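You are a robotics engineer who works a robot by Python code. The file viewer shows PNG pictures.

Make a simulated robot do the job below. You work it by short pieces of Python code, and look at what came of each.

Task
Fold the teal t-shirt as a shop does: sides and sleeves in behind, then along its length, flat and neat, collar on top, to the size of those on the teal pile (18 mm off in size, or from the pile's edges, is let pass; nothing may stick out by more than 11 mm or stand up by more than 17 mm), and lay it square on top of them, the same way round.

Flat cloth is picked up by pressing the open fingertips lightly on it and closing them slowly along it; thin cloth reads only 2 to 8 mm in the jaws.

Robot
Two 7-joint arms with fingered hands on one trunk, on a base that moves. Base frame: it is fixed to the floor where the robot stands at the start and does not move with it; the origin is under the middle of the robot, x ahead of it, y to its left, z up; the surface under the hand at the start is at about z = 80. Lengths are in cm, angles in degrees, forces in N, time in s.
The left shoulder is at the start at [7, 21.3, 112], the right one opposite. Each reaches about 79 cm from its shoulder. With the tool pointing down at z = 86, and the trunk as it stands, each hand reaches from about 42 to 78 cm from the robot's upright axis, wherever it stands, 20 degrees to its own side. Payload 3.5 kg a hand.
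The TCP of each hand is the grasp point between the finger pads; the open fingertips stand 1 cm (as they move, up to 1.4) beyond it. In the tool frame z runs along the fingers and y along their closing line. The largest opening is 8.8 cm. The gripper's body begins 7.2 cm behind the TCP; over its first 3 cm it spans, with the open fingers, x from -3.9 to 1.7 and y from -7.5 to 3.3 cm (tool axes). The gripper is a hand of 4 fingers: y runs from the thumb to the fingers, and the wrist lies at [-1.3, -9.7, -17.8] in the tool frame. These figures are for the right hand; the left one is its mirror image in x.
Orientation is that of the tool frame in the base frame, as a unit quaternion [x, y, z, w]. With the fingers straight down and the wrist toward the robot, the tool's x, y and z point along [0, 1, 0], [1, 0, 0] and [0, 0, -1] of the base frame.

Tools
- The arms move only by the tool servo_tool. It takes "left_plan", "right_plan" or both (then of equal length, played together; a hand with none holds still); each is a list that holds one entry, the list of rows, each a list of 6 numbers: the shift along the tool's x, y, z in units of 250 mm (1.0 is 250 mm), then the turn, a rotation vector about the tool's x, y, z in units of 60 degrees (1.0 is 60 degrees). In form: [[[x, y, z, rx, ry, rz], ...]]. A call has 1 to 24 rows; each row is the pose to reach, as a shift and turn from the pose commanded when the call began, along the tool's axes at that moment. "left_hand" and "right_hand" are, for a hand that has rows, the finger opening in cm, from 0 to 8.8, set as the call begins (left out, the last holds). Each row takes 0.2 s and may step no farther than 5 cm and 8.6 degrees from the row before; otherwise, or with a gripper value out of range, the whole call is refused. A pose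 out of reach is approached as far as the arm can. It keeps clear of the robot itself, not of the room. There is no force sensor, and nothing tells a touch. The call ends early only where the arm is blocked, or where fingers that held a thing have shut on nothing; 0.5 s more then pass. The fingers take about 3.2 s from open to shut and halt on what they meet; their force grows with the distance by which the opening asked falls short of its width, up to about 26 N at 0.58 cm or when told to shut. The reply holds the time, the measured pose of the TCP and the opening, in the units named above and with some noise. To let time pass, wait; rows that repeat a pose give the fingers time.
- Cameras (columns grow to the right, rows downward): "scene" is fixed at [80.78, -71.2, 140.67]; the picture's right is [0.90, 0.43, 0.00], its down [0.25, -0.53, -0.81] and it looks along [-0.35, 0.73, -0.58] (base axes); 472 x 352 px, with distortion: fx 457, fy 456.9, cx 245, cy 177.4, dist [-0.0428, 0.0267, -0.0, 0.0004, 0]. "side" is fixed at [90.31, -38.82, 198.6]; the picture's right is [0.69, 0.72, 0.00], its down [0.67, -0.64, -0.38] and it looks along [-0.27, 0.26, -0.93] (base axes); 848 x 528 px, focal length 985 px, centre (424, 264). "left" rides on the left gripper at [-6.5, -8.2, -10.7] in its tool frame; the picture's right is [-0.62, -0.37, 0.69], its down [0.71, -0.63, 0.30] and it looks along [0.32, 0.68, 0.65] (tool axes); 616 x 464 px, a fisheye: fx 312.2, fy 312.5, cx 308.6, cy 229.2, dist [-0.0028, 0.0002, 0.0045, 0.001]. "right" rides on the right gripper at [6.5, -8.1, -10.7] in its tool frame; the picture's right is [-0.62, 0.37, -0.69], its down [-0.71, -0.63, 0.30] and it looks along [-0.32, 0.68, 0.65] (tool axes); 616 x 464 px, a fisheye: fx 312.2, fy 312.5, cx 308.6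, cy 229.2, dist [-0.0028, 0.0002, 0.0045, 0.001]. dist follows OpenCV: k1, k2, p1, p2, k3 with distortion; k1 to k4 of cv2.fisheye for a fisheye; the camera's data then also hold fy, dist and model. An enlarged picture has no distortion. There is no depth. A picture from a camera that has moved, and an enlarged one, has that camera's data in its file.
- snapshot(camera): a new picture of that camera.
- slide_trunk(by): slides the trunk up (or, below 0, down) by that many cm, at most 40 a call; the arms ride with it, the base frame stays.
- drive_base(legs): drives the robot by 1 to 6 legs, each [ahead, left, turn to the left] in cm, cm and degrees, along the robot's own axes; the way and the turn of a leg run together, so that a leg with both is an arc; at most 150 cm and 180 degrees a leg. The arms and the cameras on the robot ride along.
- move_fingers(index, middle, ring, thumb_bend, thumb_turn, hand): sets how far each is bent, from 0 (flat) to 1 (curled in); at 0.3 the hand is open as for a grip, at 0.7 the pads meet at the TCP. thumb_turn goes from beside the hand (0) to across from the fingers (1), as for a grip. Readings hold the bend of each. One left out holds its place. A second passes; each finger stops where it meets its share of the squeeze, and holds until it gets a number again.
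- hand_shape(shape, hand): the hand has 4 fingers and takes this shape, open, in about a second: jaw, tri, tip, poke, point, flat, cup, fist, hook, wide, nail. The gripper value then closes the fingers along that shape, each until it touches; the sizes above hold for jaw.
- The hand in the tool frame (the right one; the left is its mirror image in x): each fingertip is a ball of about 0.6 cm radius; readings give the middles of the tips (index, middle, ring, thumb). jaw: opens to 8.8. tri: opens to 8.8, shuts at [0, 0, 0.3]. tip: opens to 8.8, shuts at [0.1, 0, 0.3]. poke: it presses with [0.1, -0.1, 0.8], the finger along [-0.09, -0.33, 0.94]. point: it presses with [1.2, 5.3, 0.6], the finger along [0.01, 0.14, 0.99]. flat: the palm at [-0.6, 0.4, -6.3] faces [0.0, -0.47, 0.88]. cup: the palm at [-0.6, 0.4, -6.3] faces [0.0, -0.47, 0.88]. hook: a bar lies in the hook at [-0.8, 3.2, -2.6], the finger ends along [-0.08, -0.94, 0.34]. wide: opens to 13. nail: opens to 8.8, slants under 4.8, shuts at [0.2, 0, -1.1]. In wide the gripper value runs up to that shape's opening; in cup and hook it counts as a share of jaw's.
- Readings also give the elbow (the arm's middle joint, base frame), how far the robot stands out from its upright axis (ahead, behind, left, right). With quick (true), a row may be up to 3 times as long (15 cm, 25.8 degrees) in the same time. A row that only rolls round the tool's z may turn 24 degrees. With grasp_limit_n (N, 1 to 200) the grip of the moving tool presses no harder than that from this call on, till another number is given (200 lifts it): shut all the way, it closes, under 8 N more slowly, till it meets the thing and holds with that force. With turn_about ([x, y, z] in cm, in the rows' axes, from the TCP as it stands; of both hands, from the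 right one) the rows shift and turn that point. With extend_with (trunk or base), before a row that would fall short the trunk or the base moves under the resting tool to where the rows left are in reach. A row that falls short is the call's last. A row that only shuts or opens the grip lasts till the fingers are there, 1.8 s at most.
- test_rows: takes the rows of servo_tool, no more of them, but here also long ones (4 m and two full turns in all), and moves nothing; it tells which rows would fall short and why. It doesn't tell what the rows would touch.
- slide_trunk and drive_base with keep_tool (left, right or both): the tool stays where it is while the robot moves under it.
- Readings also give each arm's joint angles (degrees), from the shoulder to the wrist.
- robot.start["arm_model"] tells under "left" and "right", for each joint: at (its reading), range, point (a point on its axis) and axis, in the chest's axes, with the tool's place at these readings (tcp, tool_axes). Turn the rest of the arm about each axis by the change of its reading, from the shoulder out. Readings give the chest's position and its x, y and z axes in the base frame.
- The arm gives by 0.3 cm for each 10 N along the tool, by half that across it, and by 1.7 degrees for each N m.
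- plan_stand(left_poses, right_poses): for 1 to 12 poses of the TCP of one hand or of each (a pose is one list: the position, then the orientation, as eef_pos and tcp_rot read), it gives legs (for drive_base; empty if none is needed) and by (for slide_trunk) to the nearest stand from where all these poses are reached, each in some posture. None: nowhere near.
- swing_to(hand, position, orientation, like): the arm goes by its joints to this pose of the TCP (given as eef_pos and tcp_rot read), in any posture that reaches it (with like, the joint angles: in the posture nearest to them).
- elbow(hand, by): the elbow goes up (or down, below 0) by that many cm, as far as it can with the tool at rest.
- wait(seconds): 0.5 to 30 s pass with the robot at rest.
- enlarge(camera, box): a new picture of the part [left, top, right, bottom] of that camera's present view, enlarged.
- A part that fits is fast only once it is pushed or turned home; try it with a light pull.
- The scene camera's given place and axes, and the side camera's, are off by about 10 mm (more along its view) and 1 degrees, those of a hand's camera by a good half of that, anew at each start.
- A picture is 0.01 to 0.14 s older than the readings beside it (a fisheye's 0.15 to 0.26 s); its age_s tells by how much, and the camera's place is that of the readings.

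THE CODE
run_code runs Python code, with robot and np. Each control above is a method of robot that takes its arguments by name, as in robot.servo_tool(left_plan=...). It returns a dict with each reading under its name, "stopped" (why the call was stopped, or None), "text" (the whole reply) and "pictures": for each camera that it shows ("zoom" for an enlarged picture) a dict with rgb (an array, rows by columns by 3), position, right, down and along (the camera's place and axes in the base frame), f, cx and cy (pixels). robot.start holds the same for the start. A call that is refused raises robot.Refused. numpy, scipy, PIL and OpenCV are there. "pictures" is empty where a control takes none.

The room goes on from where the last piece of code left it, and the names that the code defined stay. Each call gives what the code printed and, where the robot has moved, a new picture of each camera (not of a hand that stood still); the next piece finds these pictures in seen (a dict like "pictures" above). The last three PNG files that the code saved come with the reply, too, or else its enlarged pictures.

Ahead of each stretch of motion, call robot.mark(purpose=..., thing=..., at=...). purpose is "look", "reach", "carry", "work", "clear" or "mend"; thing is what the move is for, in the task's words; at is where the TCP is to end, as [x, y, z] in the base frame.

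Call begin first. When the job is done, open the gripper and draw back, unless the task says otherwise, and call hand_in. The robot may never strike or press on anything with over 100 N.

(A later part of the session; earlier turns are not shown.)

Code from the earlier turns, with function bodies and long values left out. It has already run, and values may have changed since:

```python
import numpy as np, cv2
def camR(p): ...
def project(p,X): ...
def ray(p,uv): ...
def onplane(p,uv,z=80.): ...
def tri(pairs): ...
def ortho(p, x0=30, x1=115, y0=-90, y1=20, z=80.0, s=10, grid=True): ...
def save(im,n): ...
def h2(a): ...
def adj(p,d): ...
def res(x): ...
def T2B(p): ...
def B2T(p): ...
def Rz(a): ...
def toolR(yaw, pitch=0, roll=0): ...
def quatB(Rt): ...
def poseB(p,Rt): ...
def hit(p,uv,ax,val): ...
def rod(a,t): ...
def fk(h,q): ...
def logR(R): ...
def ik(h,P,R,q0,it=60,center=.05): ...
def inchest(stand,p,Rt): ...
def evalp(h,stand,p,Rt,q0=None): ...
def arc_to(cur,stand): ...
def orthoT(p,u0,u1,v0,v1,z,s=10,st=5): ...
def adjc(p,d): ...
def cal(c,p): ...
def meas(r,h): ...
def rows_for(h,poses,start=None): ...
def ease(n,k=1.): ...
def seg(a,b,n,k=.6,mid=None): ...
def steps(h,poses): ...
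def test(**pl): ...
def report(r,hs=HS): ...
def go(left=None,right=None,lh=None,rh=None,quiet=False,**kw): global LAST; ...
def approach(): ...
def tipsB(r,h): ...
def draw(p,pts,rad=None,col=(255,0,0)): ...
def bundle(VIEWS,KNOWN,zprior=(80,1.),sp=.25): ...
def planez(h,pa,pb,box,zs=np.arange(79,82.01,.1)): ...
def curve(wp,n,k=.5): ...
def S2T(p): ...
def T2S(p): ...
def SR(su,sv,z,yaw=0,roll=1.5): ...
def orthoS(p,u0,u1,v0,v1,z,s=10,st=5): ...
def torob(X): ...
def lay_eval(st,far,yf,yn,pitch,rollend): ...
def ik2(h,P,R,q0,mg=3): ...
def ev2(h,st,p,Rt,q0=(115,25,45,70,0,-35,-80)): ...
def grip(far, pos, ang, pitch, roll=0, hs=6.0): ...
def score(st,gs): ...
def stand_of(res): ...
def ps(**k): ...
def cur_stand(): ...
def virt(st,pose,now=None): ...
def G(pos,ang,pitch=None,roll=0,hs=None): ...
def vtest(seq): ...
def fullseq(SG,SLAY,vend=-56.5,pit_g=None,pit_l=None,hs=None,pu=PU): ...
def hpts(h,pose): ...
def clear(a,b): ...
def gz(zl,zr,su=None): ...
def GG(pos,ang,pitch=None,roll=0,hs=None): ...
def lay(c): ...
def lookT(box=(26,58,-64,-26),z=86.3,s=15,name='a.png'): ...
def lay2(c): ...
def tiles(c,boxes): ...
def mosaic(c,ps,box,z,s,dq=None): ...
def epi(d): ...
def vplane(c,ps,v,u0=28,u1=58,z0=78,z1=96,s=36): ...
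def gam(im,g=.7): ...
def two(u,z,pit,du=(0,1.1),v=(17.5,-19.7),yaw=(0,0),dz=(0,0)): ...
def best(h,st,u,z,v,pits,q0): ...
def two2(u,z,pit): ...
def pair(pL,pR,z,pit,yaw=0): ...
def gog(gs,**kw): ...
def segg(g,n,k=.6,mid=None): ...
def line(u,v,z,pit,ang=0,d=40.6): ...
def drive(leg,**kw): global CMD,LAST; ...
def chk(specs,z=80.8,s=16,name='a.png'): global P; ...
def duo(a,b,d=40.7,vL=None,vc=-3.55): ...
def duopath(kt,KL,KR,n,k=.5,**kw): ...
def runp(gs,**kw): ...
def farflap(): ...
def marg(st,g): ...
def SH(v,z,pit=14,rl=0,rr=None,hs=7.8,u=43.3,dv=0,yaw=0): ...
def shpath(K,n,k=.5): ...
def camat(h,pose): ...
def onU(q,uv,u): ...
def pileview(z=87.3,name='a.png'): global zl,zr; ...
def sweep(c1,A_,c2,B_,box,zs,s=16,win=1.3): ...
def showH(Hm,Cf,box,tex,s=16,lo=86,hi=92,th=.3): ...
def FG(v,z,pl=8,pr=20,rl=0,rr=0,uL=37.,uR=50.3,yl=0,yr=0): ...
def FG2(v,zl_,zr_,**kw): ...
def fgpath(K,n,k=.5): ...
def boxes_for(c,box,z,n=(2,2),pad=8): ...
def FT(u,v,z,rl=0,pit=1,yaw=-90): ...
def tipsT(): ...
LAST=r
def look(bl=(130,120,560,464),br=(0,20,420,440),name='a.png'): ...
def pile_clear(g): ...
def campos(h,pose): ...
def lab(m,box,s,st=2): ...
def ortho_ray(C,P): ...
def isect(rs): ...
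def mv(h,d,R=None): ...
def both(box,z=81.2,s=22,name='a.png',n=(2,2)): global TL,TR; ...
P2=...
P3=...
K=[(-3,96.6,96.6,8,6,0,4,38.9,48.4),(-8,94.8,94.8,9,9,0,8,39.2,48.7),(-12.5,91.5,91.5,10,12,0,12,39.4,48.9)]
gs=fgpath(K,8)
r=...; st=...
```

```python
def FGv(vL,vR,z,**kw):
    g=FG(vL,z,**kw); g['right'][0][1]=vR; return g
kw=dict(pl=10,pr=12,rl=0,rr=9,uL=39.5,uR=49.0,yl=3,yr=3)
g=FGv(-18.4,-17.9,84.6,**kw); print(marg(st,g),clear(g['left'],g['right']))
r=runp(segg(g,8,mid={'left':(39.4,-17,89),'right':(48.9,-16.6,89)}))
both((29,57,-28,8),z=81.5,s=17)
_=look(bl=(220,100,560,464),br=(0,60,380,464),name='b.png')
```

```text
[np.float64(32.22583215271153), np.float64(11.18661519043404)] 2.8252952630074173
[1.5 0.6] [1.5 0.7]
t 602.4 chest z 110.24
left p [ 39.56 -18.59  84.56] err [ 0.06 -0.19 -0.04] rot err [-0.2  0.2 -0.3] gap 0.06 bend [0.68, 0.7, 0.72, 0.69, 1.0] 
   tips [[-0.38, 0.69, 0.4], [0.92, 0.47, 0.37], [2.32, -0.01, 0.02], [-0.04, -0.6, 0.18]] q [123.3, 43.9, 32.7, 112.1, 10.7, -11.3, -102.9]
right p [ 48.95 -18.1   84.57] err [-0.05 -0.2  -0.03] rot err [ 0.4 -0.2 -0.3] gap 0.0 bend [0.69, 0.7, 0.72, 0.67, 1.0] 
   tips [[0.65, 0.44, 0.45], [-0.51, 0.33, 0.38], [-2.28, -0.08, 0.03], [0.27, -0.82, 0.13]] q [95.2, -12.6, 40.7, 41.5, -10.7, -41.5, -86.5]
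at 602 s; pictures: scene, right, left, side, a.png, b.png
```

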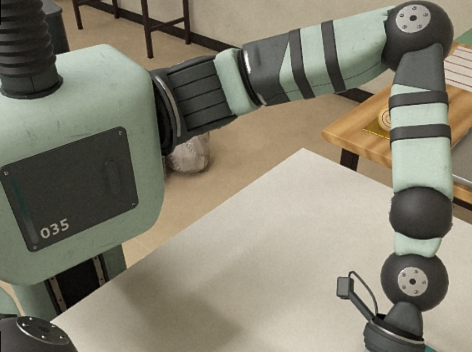

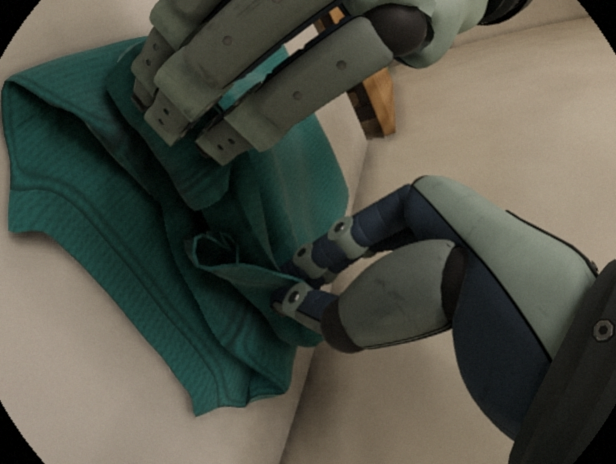

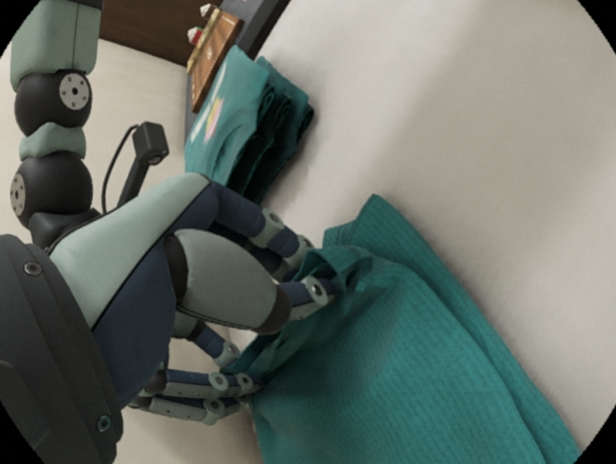

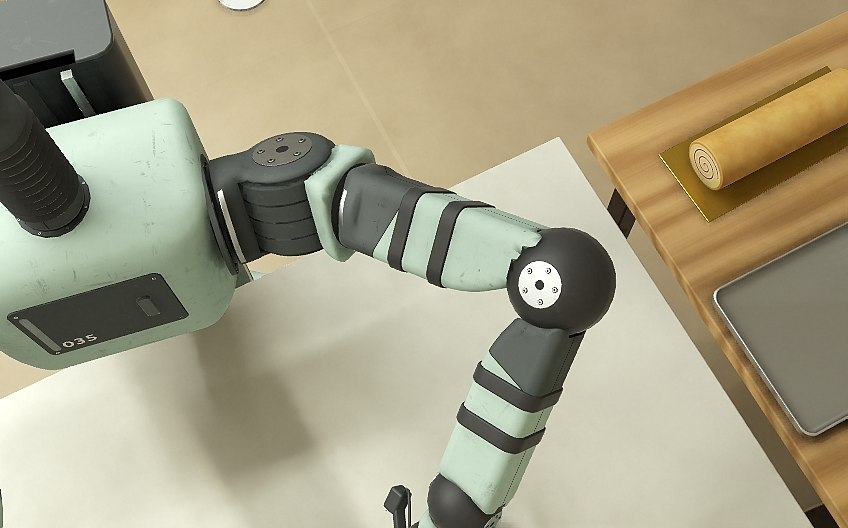

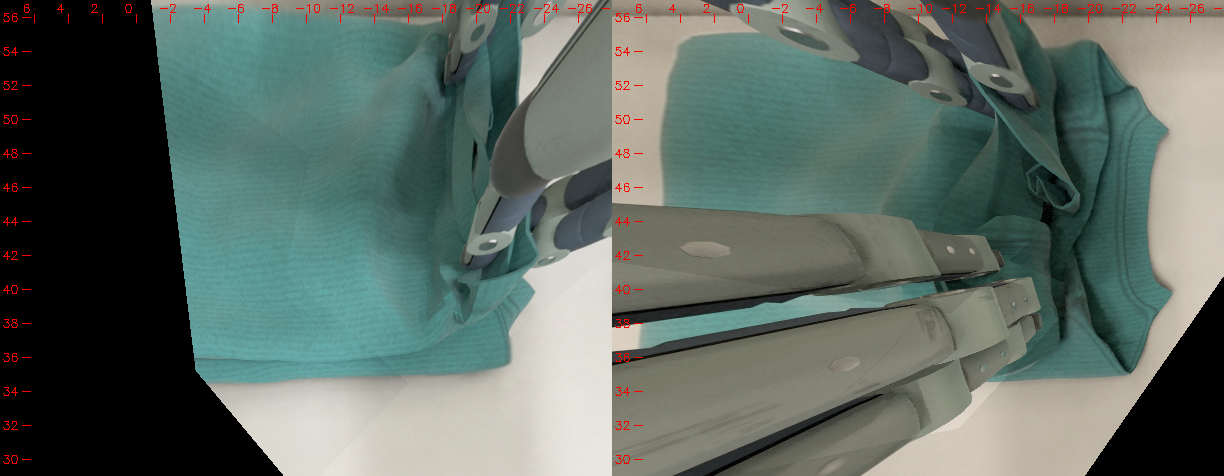

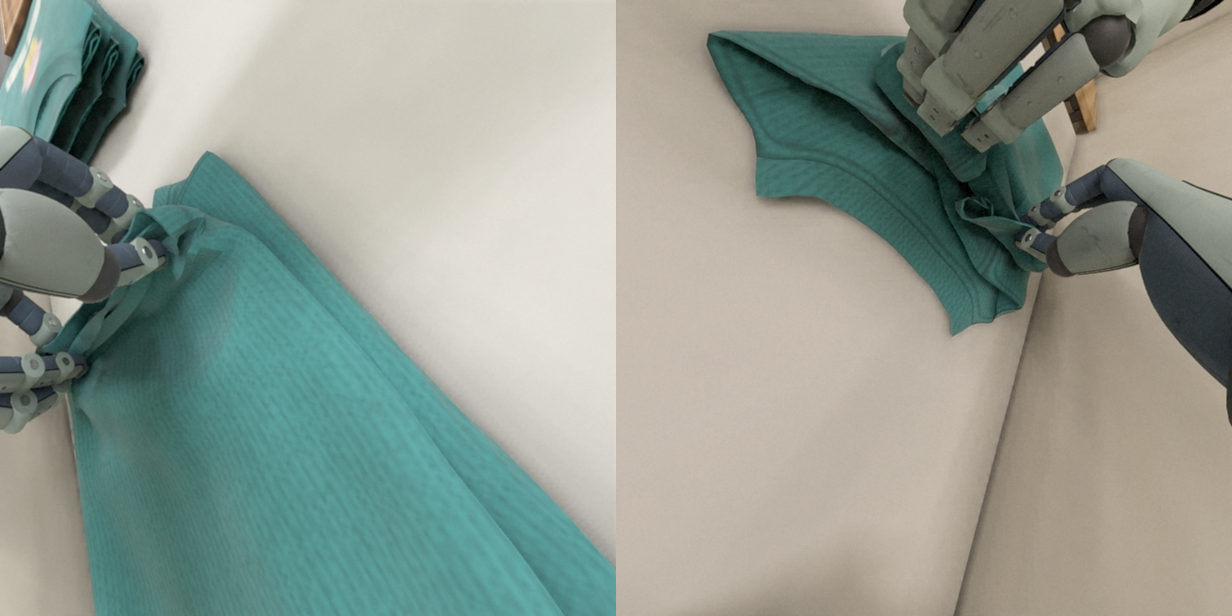

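```python
b=robot.enlarge(camera='right',box=[50,60,270,280])['pictures']['zoom']; save(gam(b['rgb'],.45),'b.png')
c=robot.enlarge(camera='right',box=[150,200,350,420])['pictures']['zoom']; save(gam(c['rgb'],.45),'c.png')
a=robot.enlarge(camera='left',box=[290,185,450,345])['pictures']['zoom']; save(gam(a['rgb'],.6),'a.png')
```

```text
at 602 s; pictures: b.png, c.png, a.png
```

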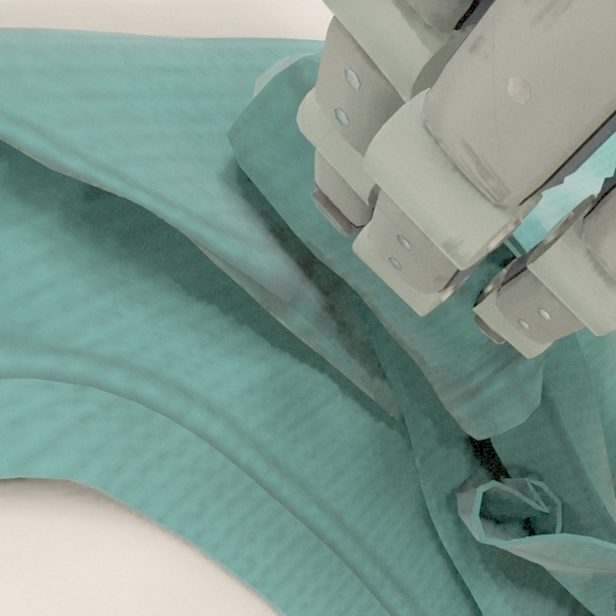

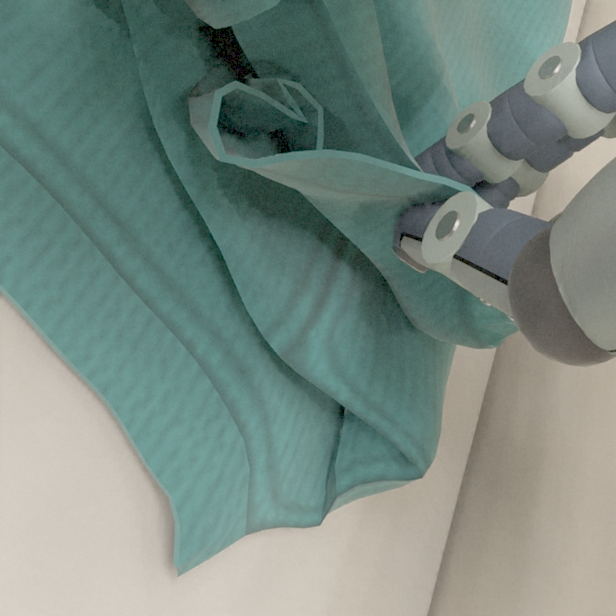

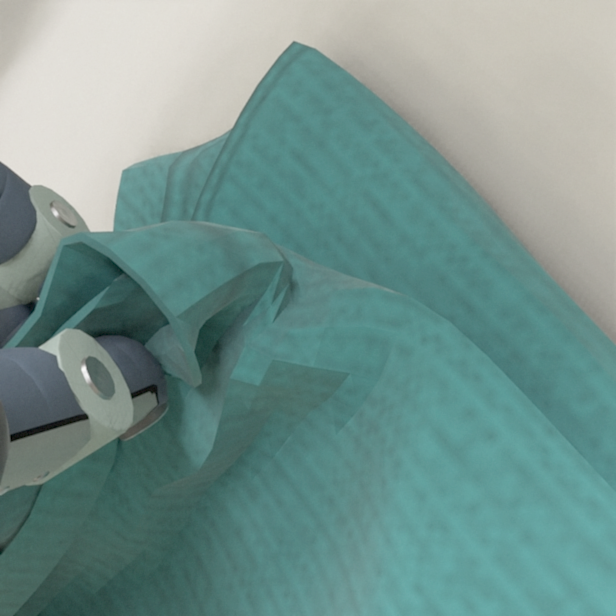

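```python
robot.mark(purpose='clear',thing='hem of the teal t-shirt',at=[float(x) for x in T2B([39.5,-22,85.5])])
r=gog(segg(FGv(-21.2,-20.7,84.8,**kw),7,k=.3),lh=4.0,rh=4.0,quiet=True)
g=FG(-22.5,94,9,15,2,8,37.3,51.0)
robot.mark(purpose='reach',thing='shoulders of the teal t-shirt',at=[float(x) for x in T2B([37.5,-21.5,81.6])])
r=runp(segg(g,8,mid={'left':(39.3,-24,86.5),'right':(49.2,-23.5,86.5)}))
both((29,57,-28,6),z=82,s=18)
_=look(bl=(300,140,616,464),br=(0,0,380,400),name='b.png')
```

```text
[1.8 0.7] [1.8 0.7]
t 606.4 chest z 110.14
left p [ 37.37 -22.72  93.99] err [ 0.07 -0.22 -0.01] rot err [-0.1 -0.1  0.2] gap 3.91 bend [0.51, 0.52, 0.52, 0.52, 1.0] 
   tips [[-0.49, 2.53, 0.44], [0.96, 2.59, 0.42], [2.33, 2.57, 0.03], [-0.03, -2.73, 0.32]] q [136.3, 38.7, 40.1, 116.0, 19.7, -18.2, -90.1]
right p [ 50.9  -22.74  93.98] err [-0.1  -0.24 -0.02] rot err [-0.1  0.2  0.1] gap 4.03 bend [0.52, 0.52, 0.52, 0.52, 1.0] 
   tips [[0.54, 2.57, 0.31], [-0.87, 2.57, 0.24], [-2.31, 2.59, 0.05], [-0.09, -2.72, 0.18]] q [108.6, -5.6, 41.3, 49.9, -11.2, -43.6, -81.6]
at 606 s; pictures: scene, right, left, side, a.png, b.png
```

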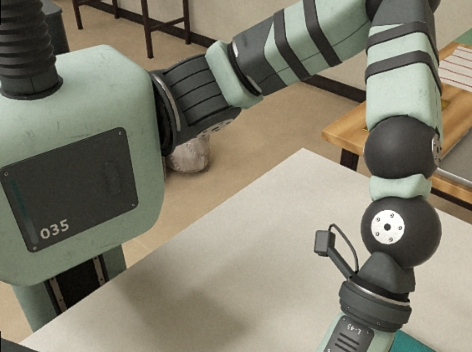

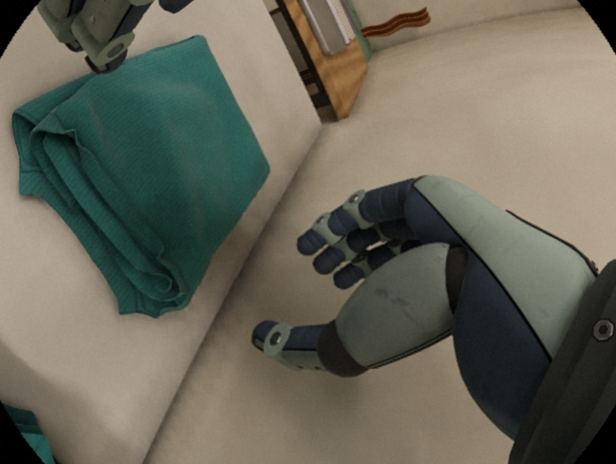

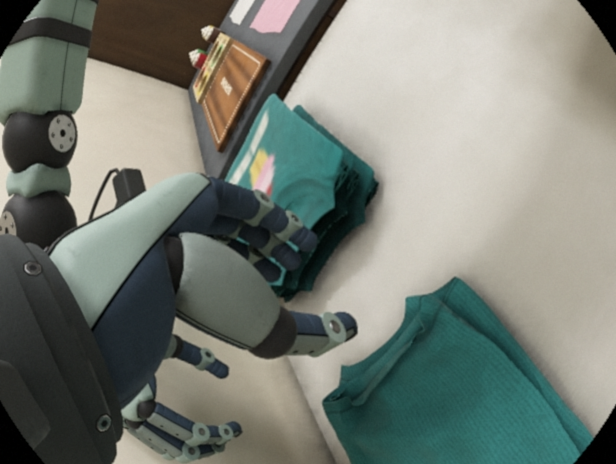

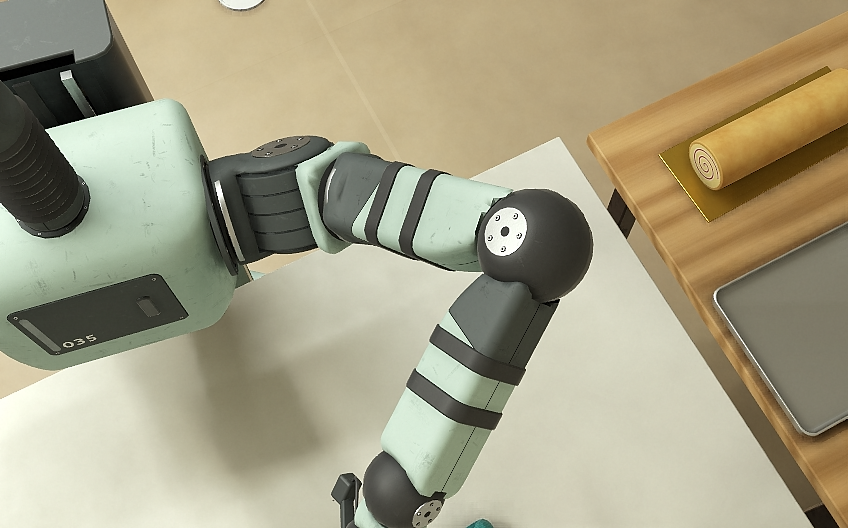

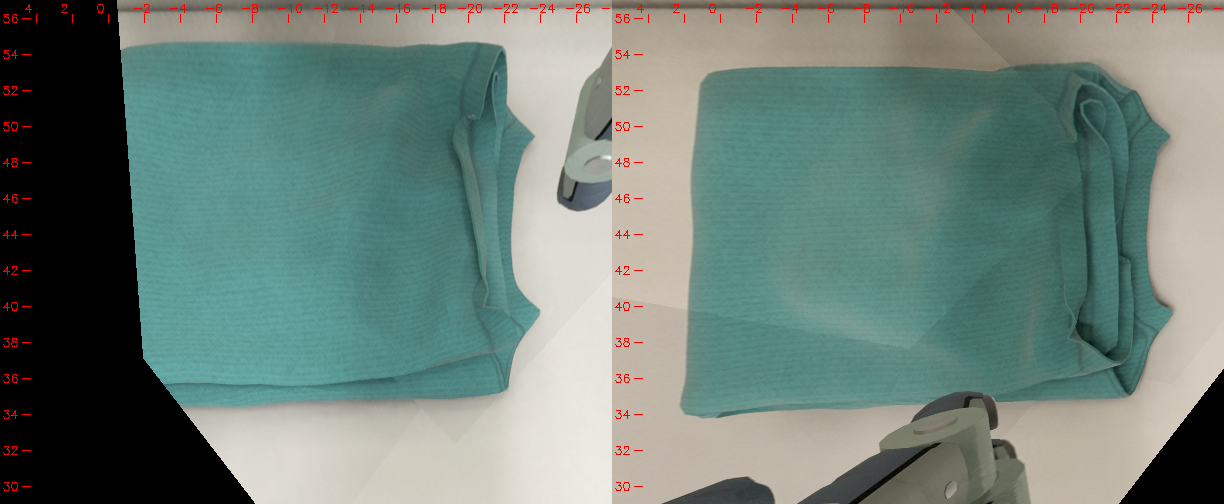

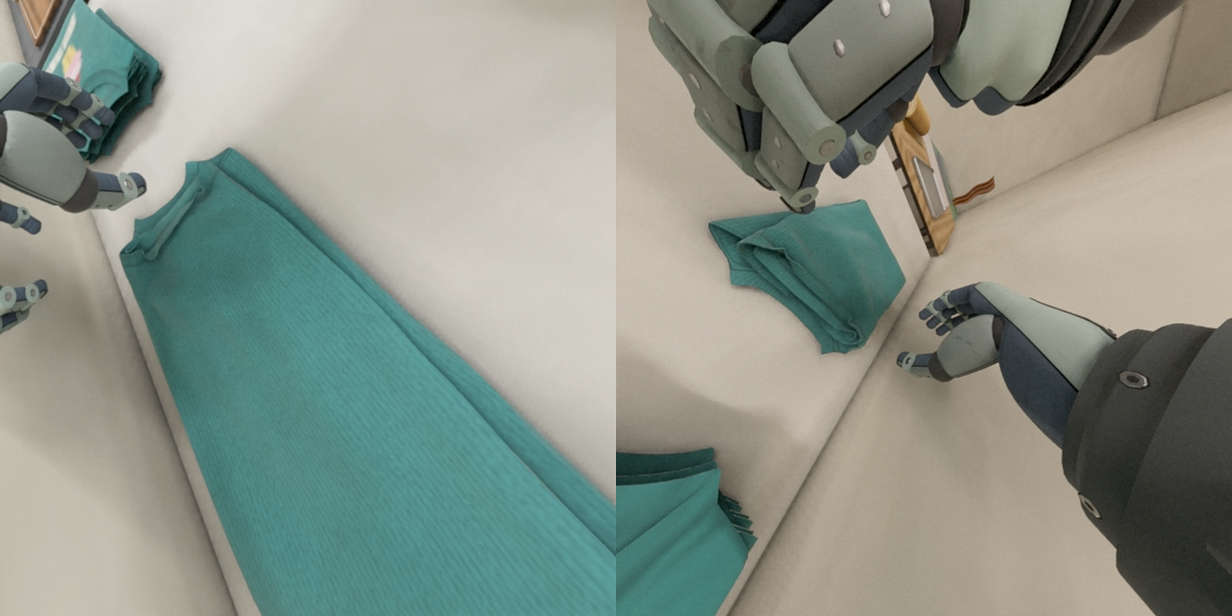

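```python
b=robot.enlarge(camera='right',box=[0,95,220,325])['pictures']['zoom']; save(gam(b['rgb'],.55),'b.png')
a=robot.enlarge(camera='left',box=[315,270,485,440])['pictures']['zoom']; save(gam(a['rgb'],.6),'a.png')
CLc=B2T(cal('left',a)['position']); CRc=B2T(cal('right',b)['position']); print(CLc.round(1),CRc.round(1))
bias=np.array([.55,.1,0])
for nm,l,r_ in [('neck near',(39.7,-23.95),(39.65,-25.15)),('neck far',(49.45,-23.65),(49.5,-24.95)),('hem near corner',(37.8,-22.7),(36.9,-22.0)),('sh near',(35.3,-22.1),(35.0,-22.8)),('lip near',(40,-20.9),(38.6,-19.6)),('lip far',(50.3,-19.6),(49.5,-19.3))]:
    print(nm,isect([(CLc-bias,np.array([*l,82])-bias),(CRc,(*r_,82))]))
```

```text
[ 29.2 -14.1 103.8] [ 42.1 -31.9 101.2]
neck near (array([ 39.6 , -24.65,  80.83]), [0.13, 0.13])
neck far (array([ 50.12, -24.39,  80.59]), [0.08, 0.08])
hem near corner (array([ 37.03, -22.45,  82.76]), [0.1, 0.1])
sh near (array([ 34.85, -22.47,  81.41]), [0.09, 0.09])
lip near (array([ 38.81, -20.54,  83.4 ]), [0.06, 0.06])
lip far (array([ 49.33, -19.59,  82.44]), [0.0, 0.0])
at 606 s; pictures: b.png, a.png
```

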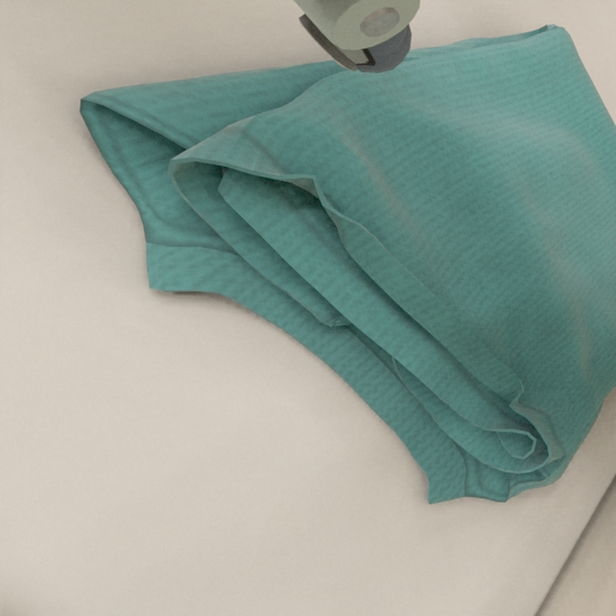

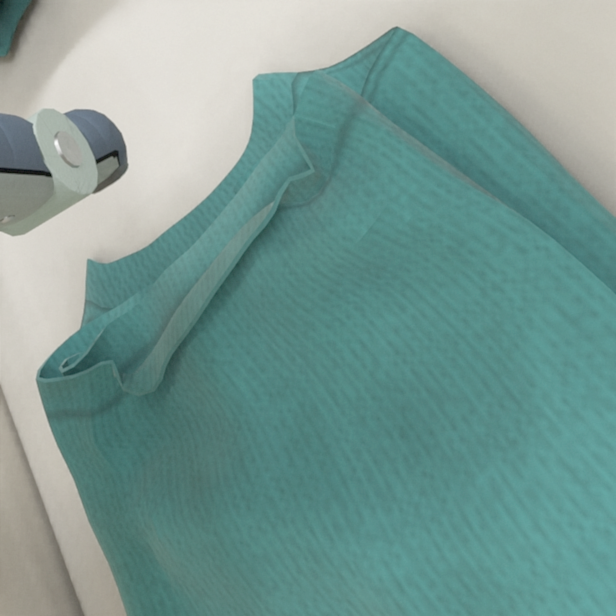

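```python
kw=dict(pl=9,pr=13,rl=8,rr=10,uL=37.8,uR=51.2)
g=FG2(-21.7,81.75,81.6,**kw); print(marg(st,g),pile_clear(g),clear(g['left'],g['right']))
r=runp(segg(g,10,mid={'left':(37.8,-21.7,87),'right':(51.2,-21.7,87)}),lh=5.2,rh=5.2); print(B2T(tipsB(r,'left')).round(2),B2T(tipsB(r,'right')).round(2))
_=look(bl=(240,170,460,390),br=(160,180,380,400))
```

```text
[np.float64(33.49295899413514), np.float64(12.270031793086424)] [(6.2, 7, 'wall', 15.7), (0.3, 0, 'wall', 3.2)] 3.848235870592952
[1.7 0.8] [1.7 0.4]
t 609.0 chest z 110.22
left p [ 37.79 -21.89  81.82] err [-0.01 -0.19  0.07] rot err [-0.1  0.   0.1] gap 5.14 bend [0.46, 0.47, 0.47, 0.48, 1.0] 
   tips [[-0.49, 3.2, 0.43], [1.03, 3.22, 0.4], [2.3, 3.17, -0.1], [0.04, -3.3, 0.24]] q [119.4, 32.1, 35.8, 111.0, 15.4, -6.6, -97.4]
right p [ 51.16 -21.85  81.97] err [-0.04 -0.15  0.37] rot err [-0.3 -0.5 -0.1] gap 5.02 bend [0.47, 0.46, 0.47, 0.49, 1.0] 
   tips [[0.51, 3.23, 0.34], [-0.83, 3.14, 0.25], [-2.31, 3.23, -0.06], [-0.02, -3.23, 0.21]] q [88.5, -11.1, 38.9, 32.3, -13.9, -44.4, -87.1]
[[ 37.36 -25.02  80.97]
 [ 38.86 -25.07  81.23]
 [ 40.04 -25.1   81.92]
 [ 37.88 -18.59  81.95]] [[ 50.73 -18.6   82.16]
 [ 52.01 -18.76  82.54]
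 [ 53.38 -18.79  83.19]
 [ 51.25 -24.98  81.14]]
at 609 s; pictures: scene, right, left, side, a.png
```

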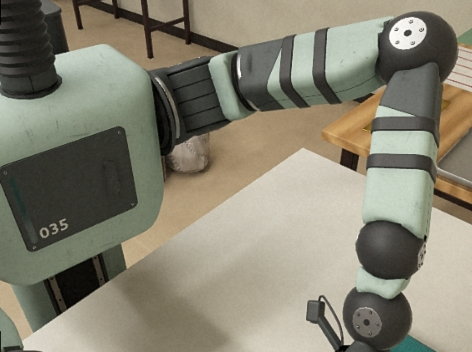

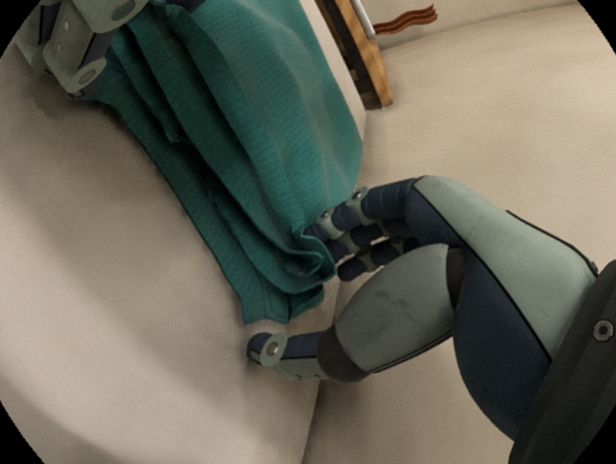

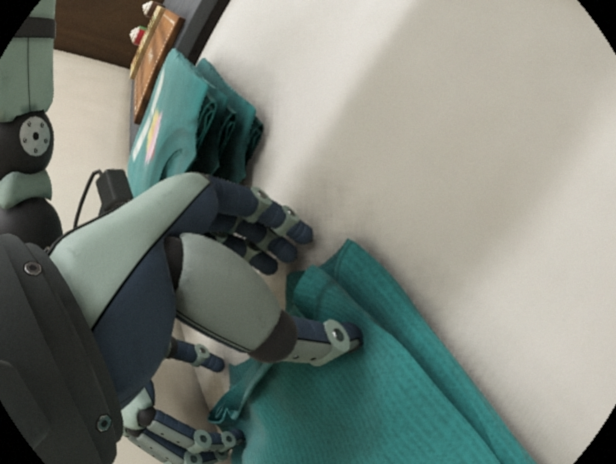

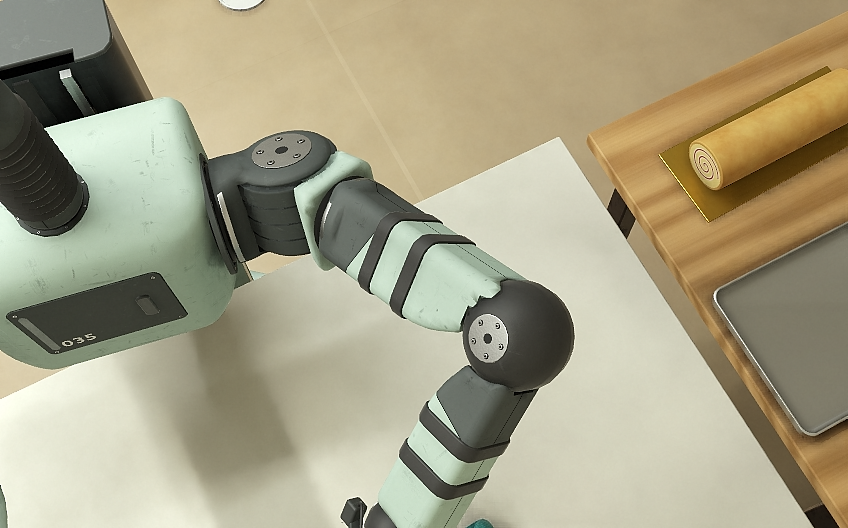

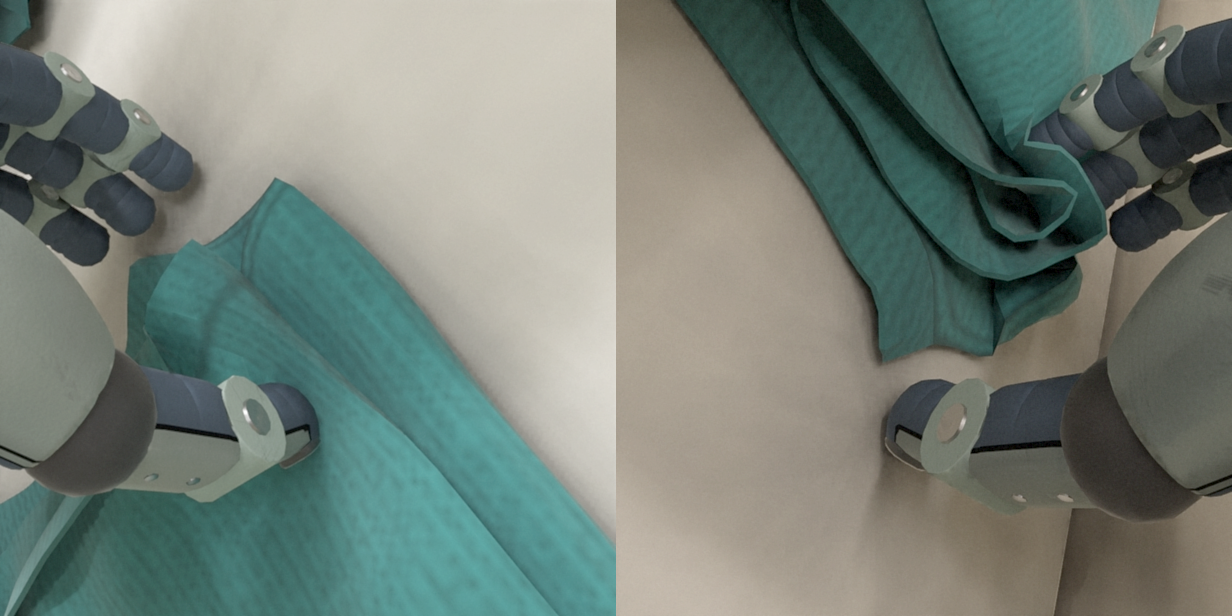

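```python
kwa=dict(kw,rl=6,rr=7)
r=gog(segg(FG2(-20.9,81.55,81.55,**kwa),3,k=.2),lh=3.7,rh=3.7,grasp_limit_n=16,quiet=True); print(B2T(tipsB(r,'left')).round(2),B2T(tipsB(r,'right')).round(2))
r=gog(segg(FG2(-20.15,81.5,81.6,**kwa),3,k=.2),lh=2.2,rh=2.2,quiet=True); print(B2T(tipsB(r,'left')).round(2),B2T(tipsB(r,'right')).round(2))
r=gog(segg(FG2(-19.6,81.55,81.65,**kwa),5),lh=0,rh=0)
robot.mark(purpose='carry',thing='folded teal t-shirt',at=[float(x) for x in T2B([36.5,-40,89])])
r=runp(segg(FG(-18.6,86,**kwa),5))
_=look(bl=(220,120,560,464),br=(0,40,380,420))
```

```text
[[ 37.38 -23.31  80.93]
 [ 38.75 -23.27  81.31]
 [ 40.05 -23.37  81.85]
 [ 37.82 -18.71  81.62]] [[ 50.75 -18.98  81.67]
 [ 52.11 -18.75  82.05]
 [ 53.36 -18.81  82.54]
 [ 51.13 -22.07  81.5 ]]
[[ 37.5  -21.39  81.12]
 [ 38.68 -21.65  81.43]
 [ 40.04 -21.59  81.73]
 [ 37.7  -19.88  81.74]] [[ 50.8  -19.52  81.62]
 [ 52.25 -19.07  82.08]
 [ 53.39 -19.48  82.5 ]
 [ 51.29 -21.32  81.63]]
t 613.0 chest z 110.2
left p [ 37.76 -19.88  81.64] err [-0.04 -0.28  0.09] rot err [-0.1  0.2  0.2] gap 0.61 bend [0.68, 0.68, 0.7, 0.68, 1.0] 
   tips [[-0.57, 0.85, 0.23], [0.81, 1.0, 0.29], [2.38, 0.48, 0.01], [-0.16, -0.45, 0.06]] q [120.2, 36.7, 33.3, 112.2, 13.4, -7.8, -101.2]
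right p [ 51.23 -19.77  81.86] err [ 0.03 -0.17  0.21] rot err [ 0.4 -0.1 -0.1] gap 0.69 bend [0.7, 0.7, 0.71, 0.67, 1.0] 
   tips [[0.55, 0.75, 0.17], [-0.91, 0.74, 0.16], [-2.28, 0.38, 0.07], [0.06, -0.74, 0.11]] q [86.3, -16.5, 38.2, 24.4, -10.3, -47.5, -86.7]
[1.2 0. ] [1.2 0. ]
t 614.5 chest z 110.18
left p [ 37.8  -18.79  85.98] err [-0.   -0.19 -0.02] rot err [-0.1  0.2  0.2] gap 0.48 bend [0.68, 0.68, 0.71, 0.68, 1.0] 
   tips [[-0.51, 0.8, 0.32], [0.81, 1.0, 0.29], [2.38, 0.29, 0.03], [-0.16, -0.45, 0.06]] q [128.5, 39.2, 32.8, 115.0, 16.6, -12.5, -99.0]
right p [ 51.21 -18.72  85.98] err [ 0.01 -0.12 -0.02] rot err [ 0.2 -0.  -0.1] gap 0.4 bend [0.69, 0.69, 0.71, 0.68, 1.0] 
   tips [[0.47, 0.57, 0.3], [-0.88, 0.69, 0.22], [-2.25, 0.21, -0.04], [0.06, -0.6, 0.05]] q [93.7, -15.7, 38.8, 31.4, -10.5, -46.2, -82.6]
at 615 s; pictures: scene, right, left, side, a.png
```

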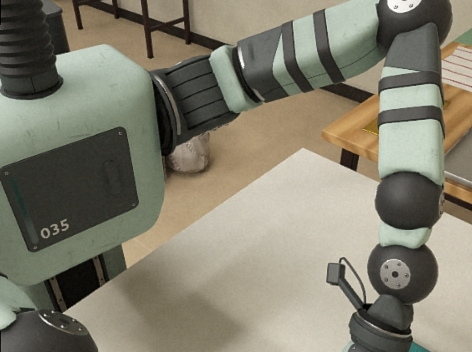

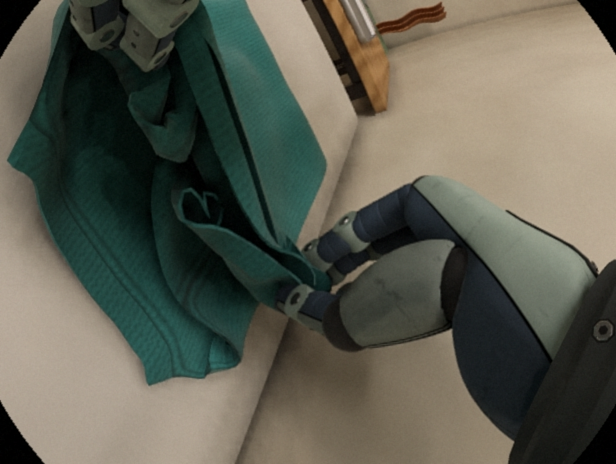

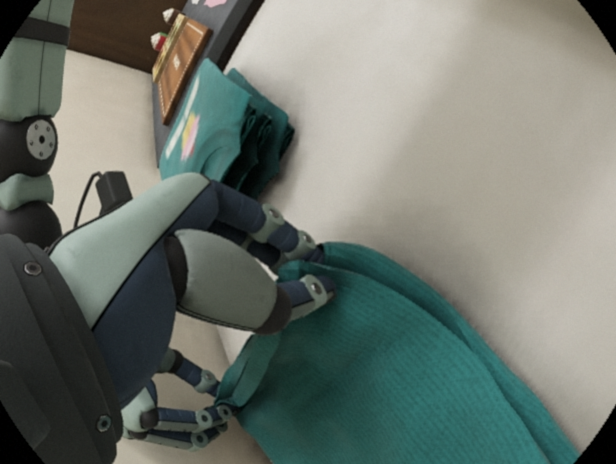

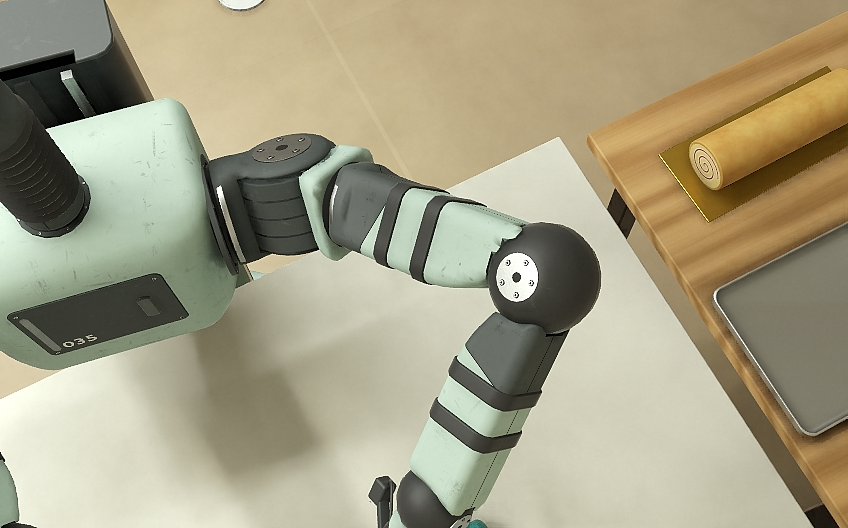

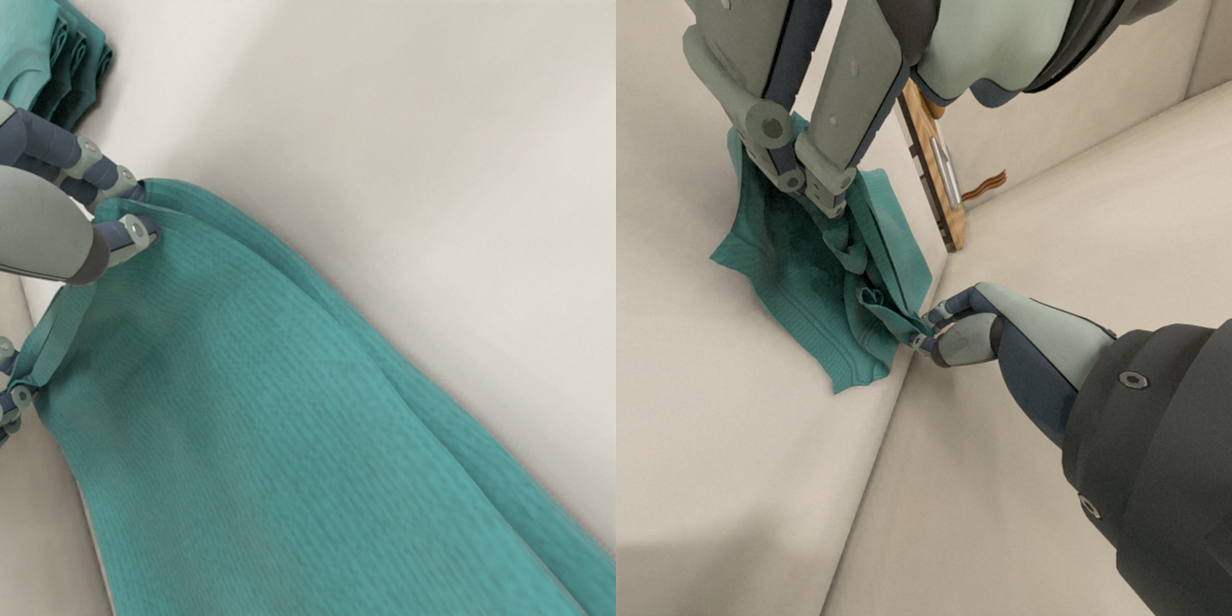

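```python
both((29,57,-28,-8),z=80.8,s=28)
b=robot.enlarge(camera='right',box=[0,0,230,230])['pictures']['zoom']; save(gam(b['rgb'],.42),'b.png')
c=robot.enlarge(camera='right',box=[130,170,360,400])['pictures']['zoom']; save(gam(c['rgb'],.45),'c.png')
```

```text
at 615 s; pictures: a.png, b.png, c.png
```

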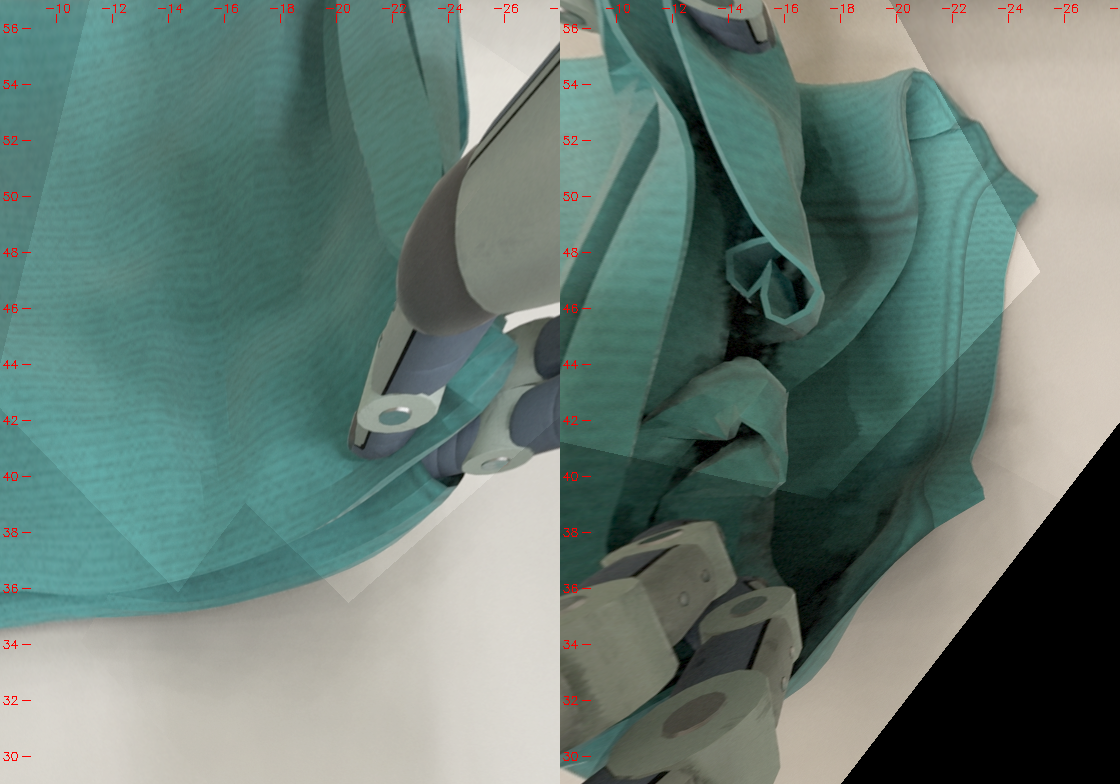

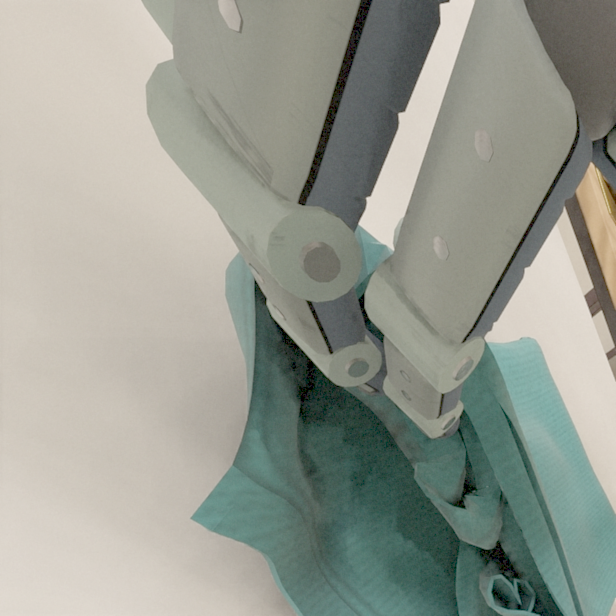

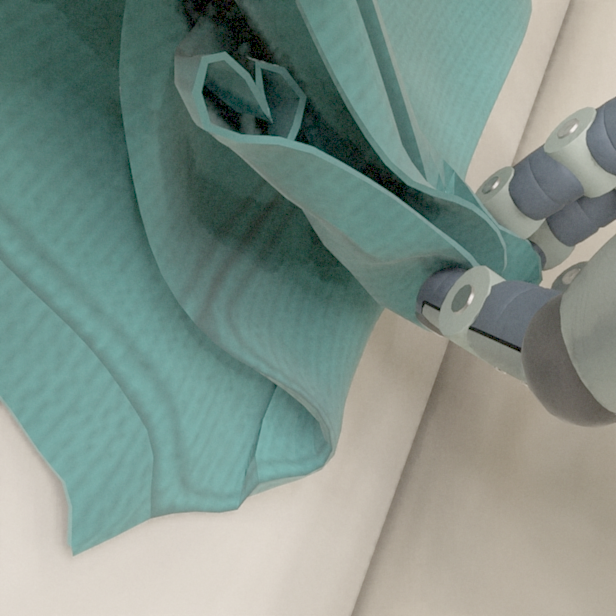

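```python
robot.mark(purpose='mend',thing='shoulders of the teal t-shirt (pinch again)',at=[float(x) for x in T2B([39,-20.8,81.6])])
r=gog(segg(FG(-19.9,83.0,**kwa),4),quiet=True)
r=gog(segg(FG(-22.0,83.6,**kwa),6,k=.3),lh=3.9,rh=3.9,quiet=True)
g=FG(-22,88.5,8,7,9,13,38.9,50.5); print(marg(st,g),clear(g['left'],g['right']))
r=runp(segg(g,6,mid={'left':(38,-23.5,85),'right':(51,-23.5,85)}))
both((29,57,-28,-8),z=81.5,s=28)
b=robot.enlarge(camera='right',box=[0,60,320,400])['pictures']['zoom']; save(gam(b['rgb'],.5),'b.png')
a=robot.enlarge(camera='left',box=[270,220,490,440])['pictures']['zoom']; save(gam(a['rgb'],.6),'c.png')
```

```text
[np.float64(34.699639638349), np.float64(14.740336614314863)] 4.4382904602227615
[1.2 0.7] [1.2 1.8]
t 619.9 chest z 110.37
left p [ 39.01 -22.22  88.47] err [ 0.11 -0.22 -0.03] rot err [-0.3  0.2 -0.1] gap 3.91 bend [0.52, 0.52, 0.52, 0.52, 1.0] 
   tips [[-0.48, 2.48, 0.3], [0.9, 2.64, 0.24], [2.27, 2.59, 0.04], [0.01, -2.61, 0.2]] q [128.6, 31.6, 37.9, 109.8, 20.1, -16.7, -92.3]
right p [ 50.5  -22.19  88.44] err [ 0.   -0.19 -0.06] rot err [0.2 0.1 0.2] gap 3.93 bend [0.52, 0.52, 0.53, 0.52, 1.0] 
   tips [[0.51, 2.46, 0.32], [-0.95, 2.62, 0.24], [-2.26, 2.61, 0.03], [0.03, -2.77, 0.21]] q [93.8, -8.7, 43.8, 32.7, -15.1, -54.3, -80.0]
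at 620 s; pictures: scene, right, left, side, a.png, b.png, c.png
```

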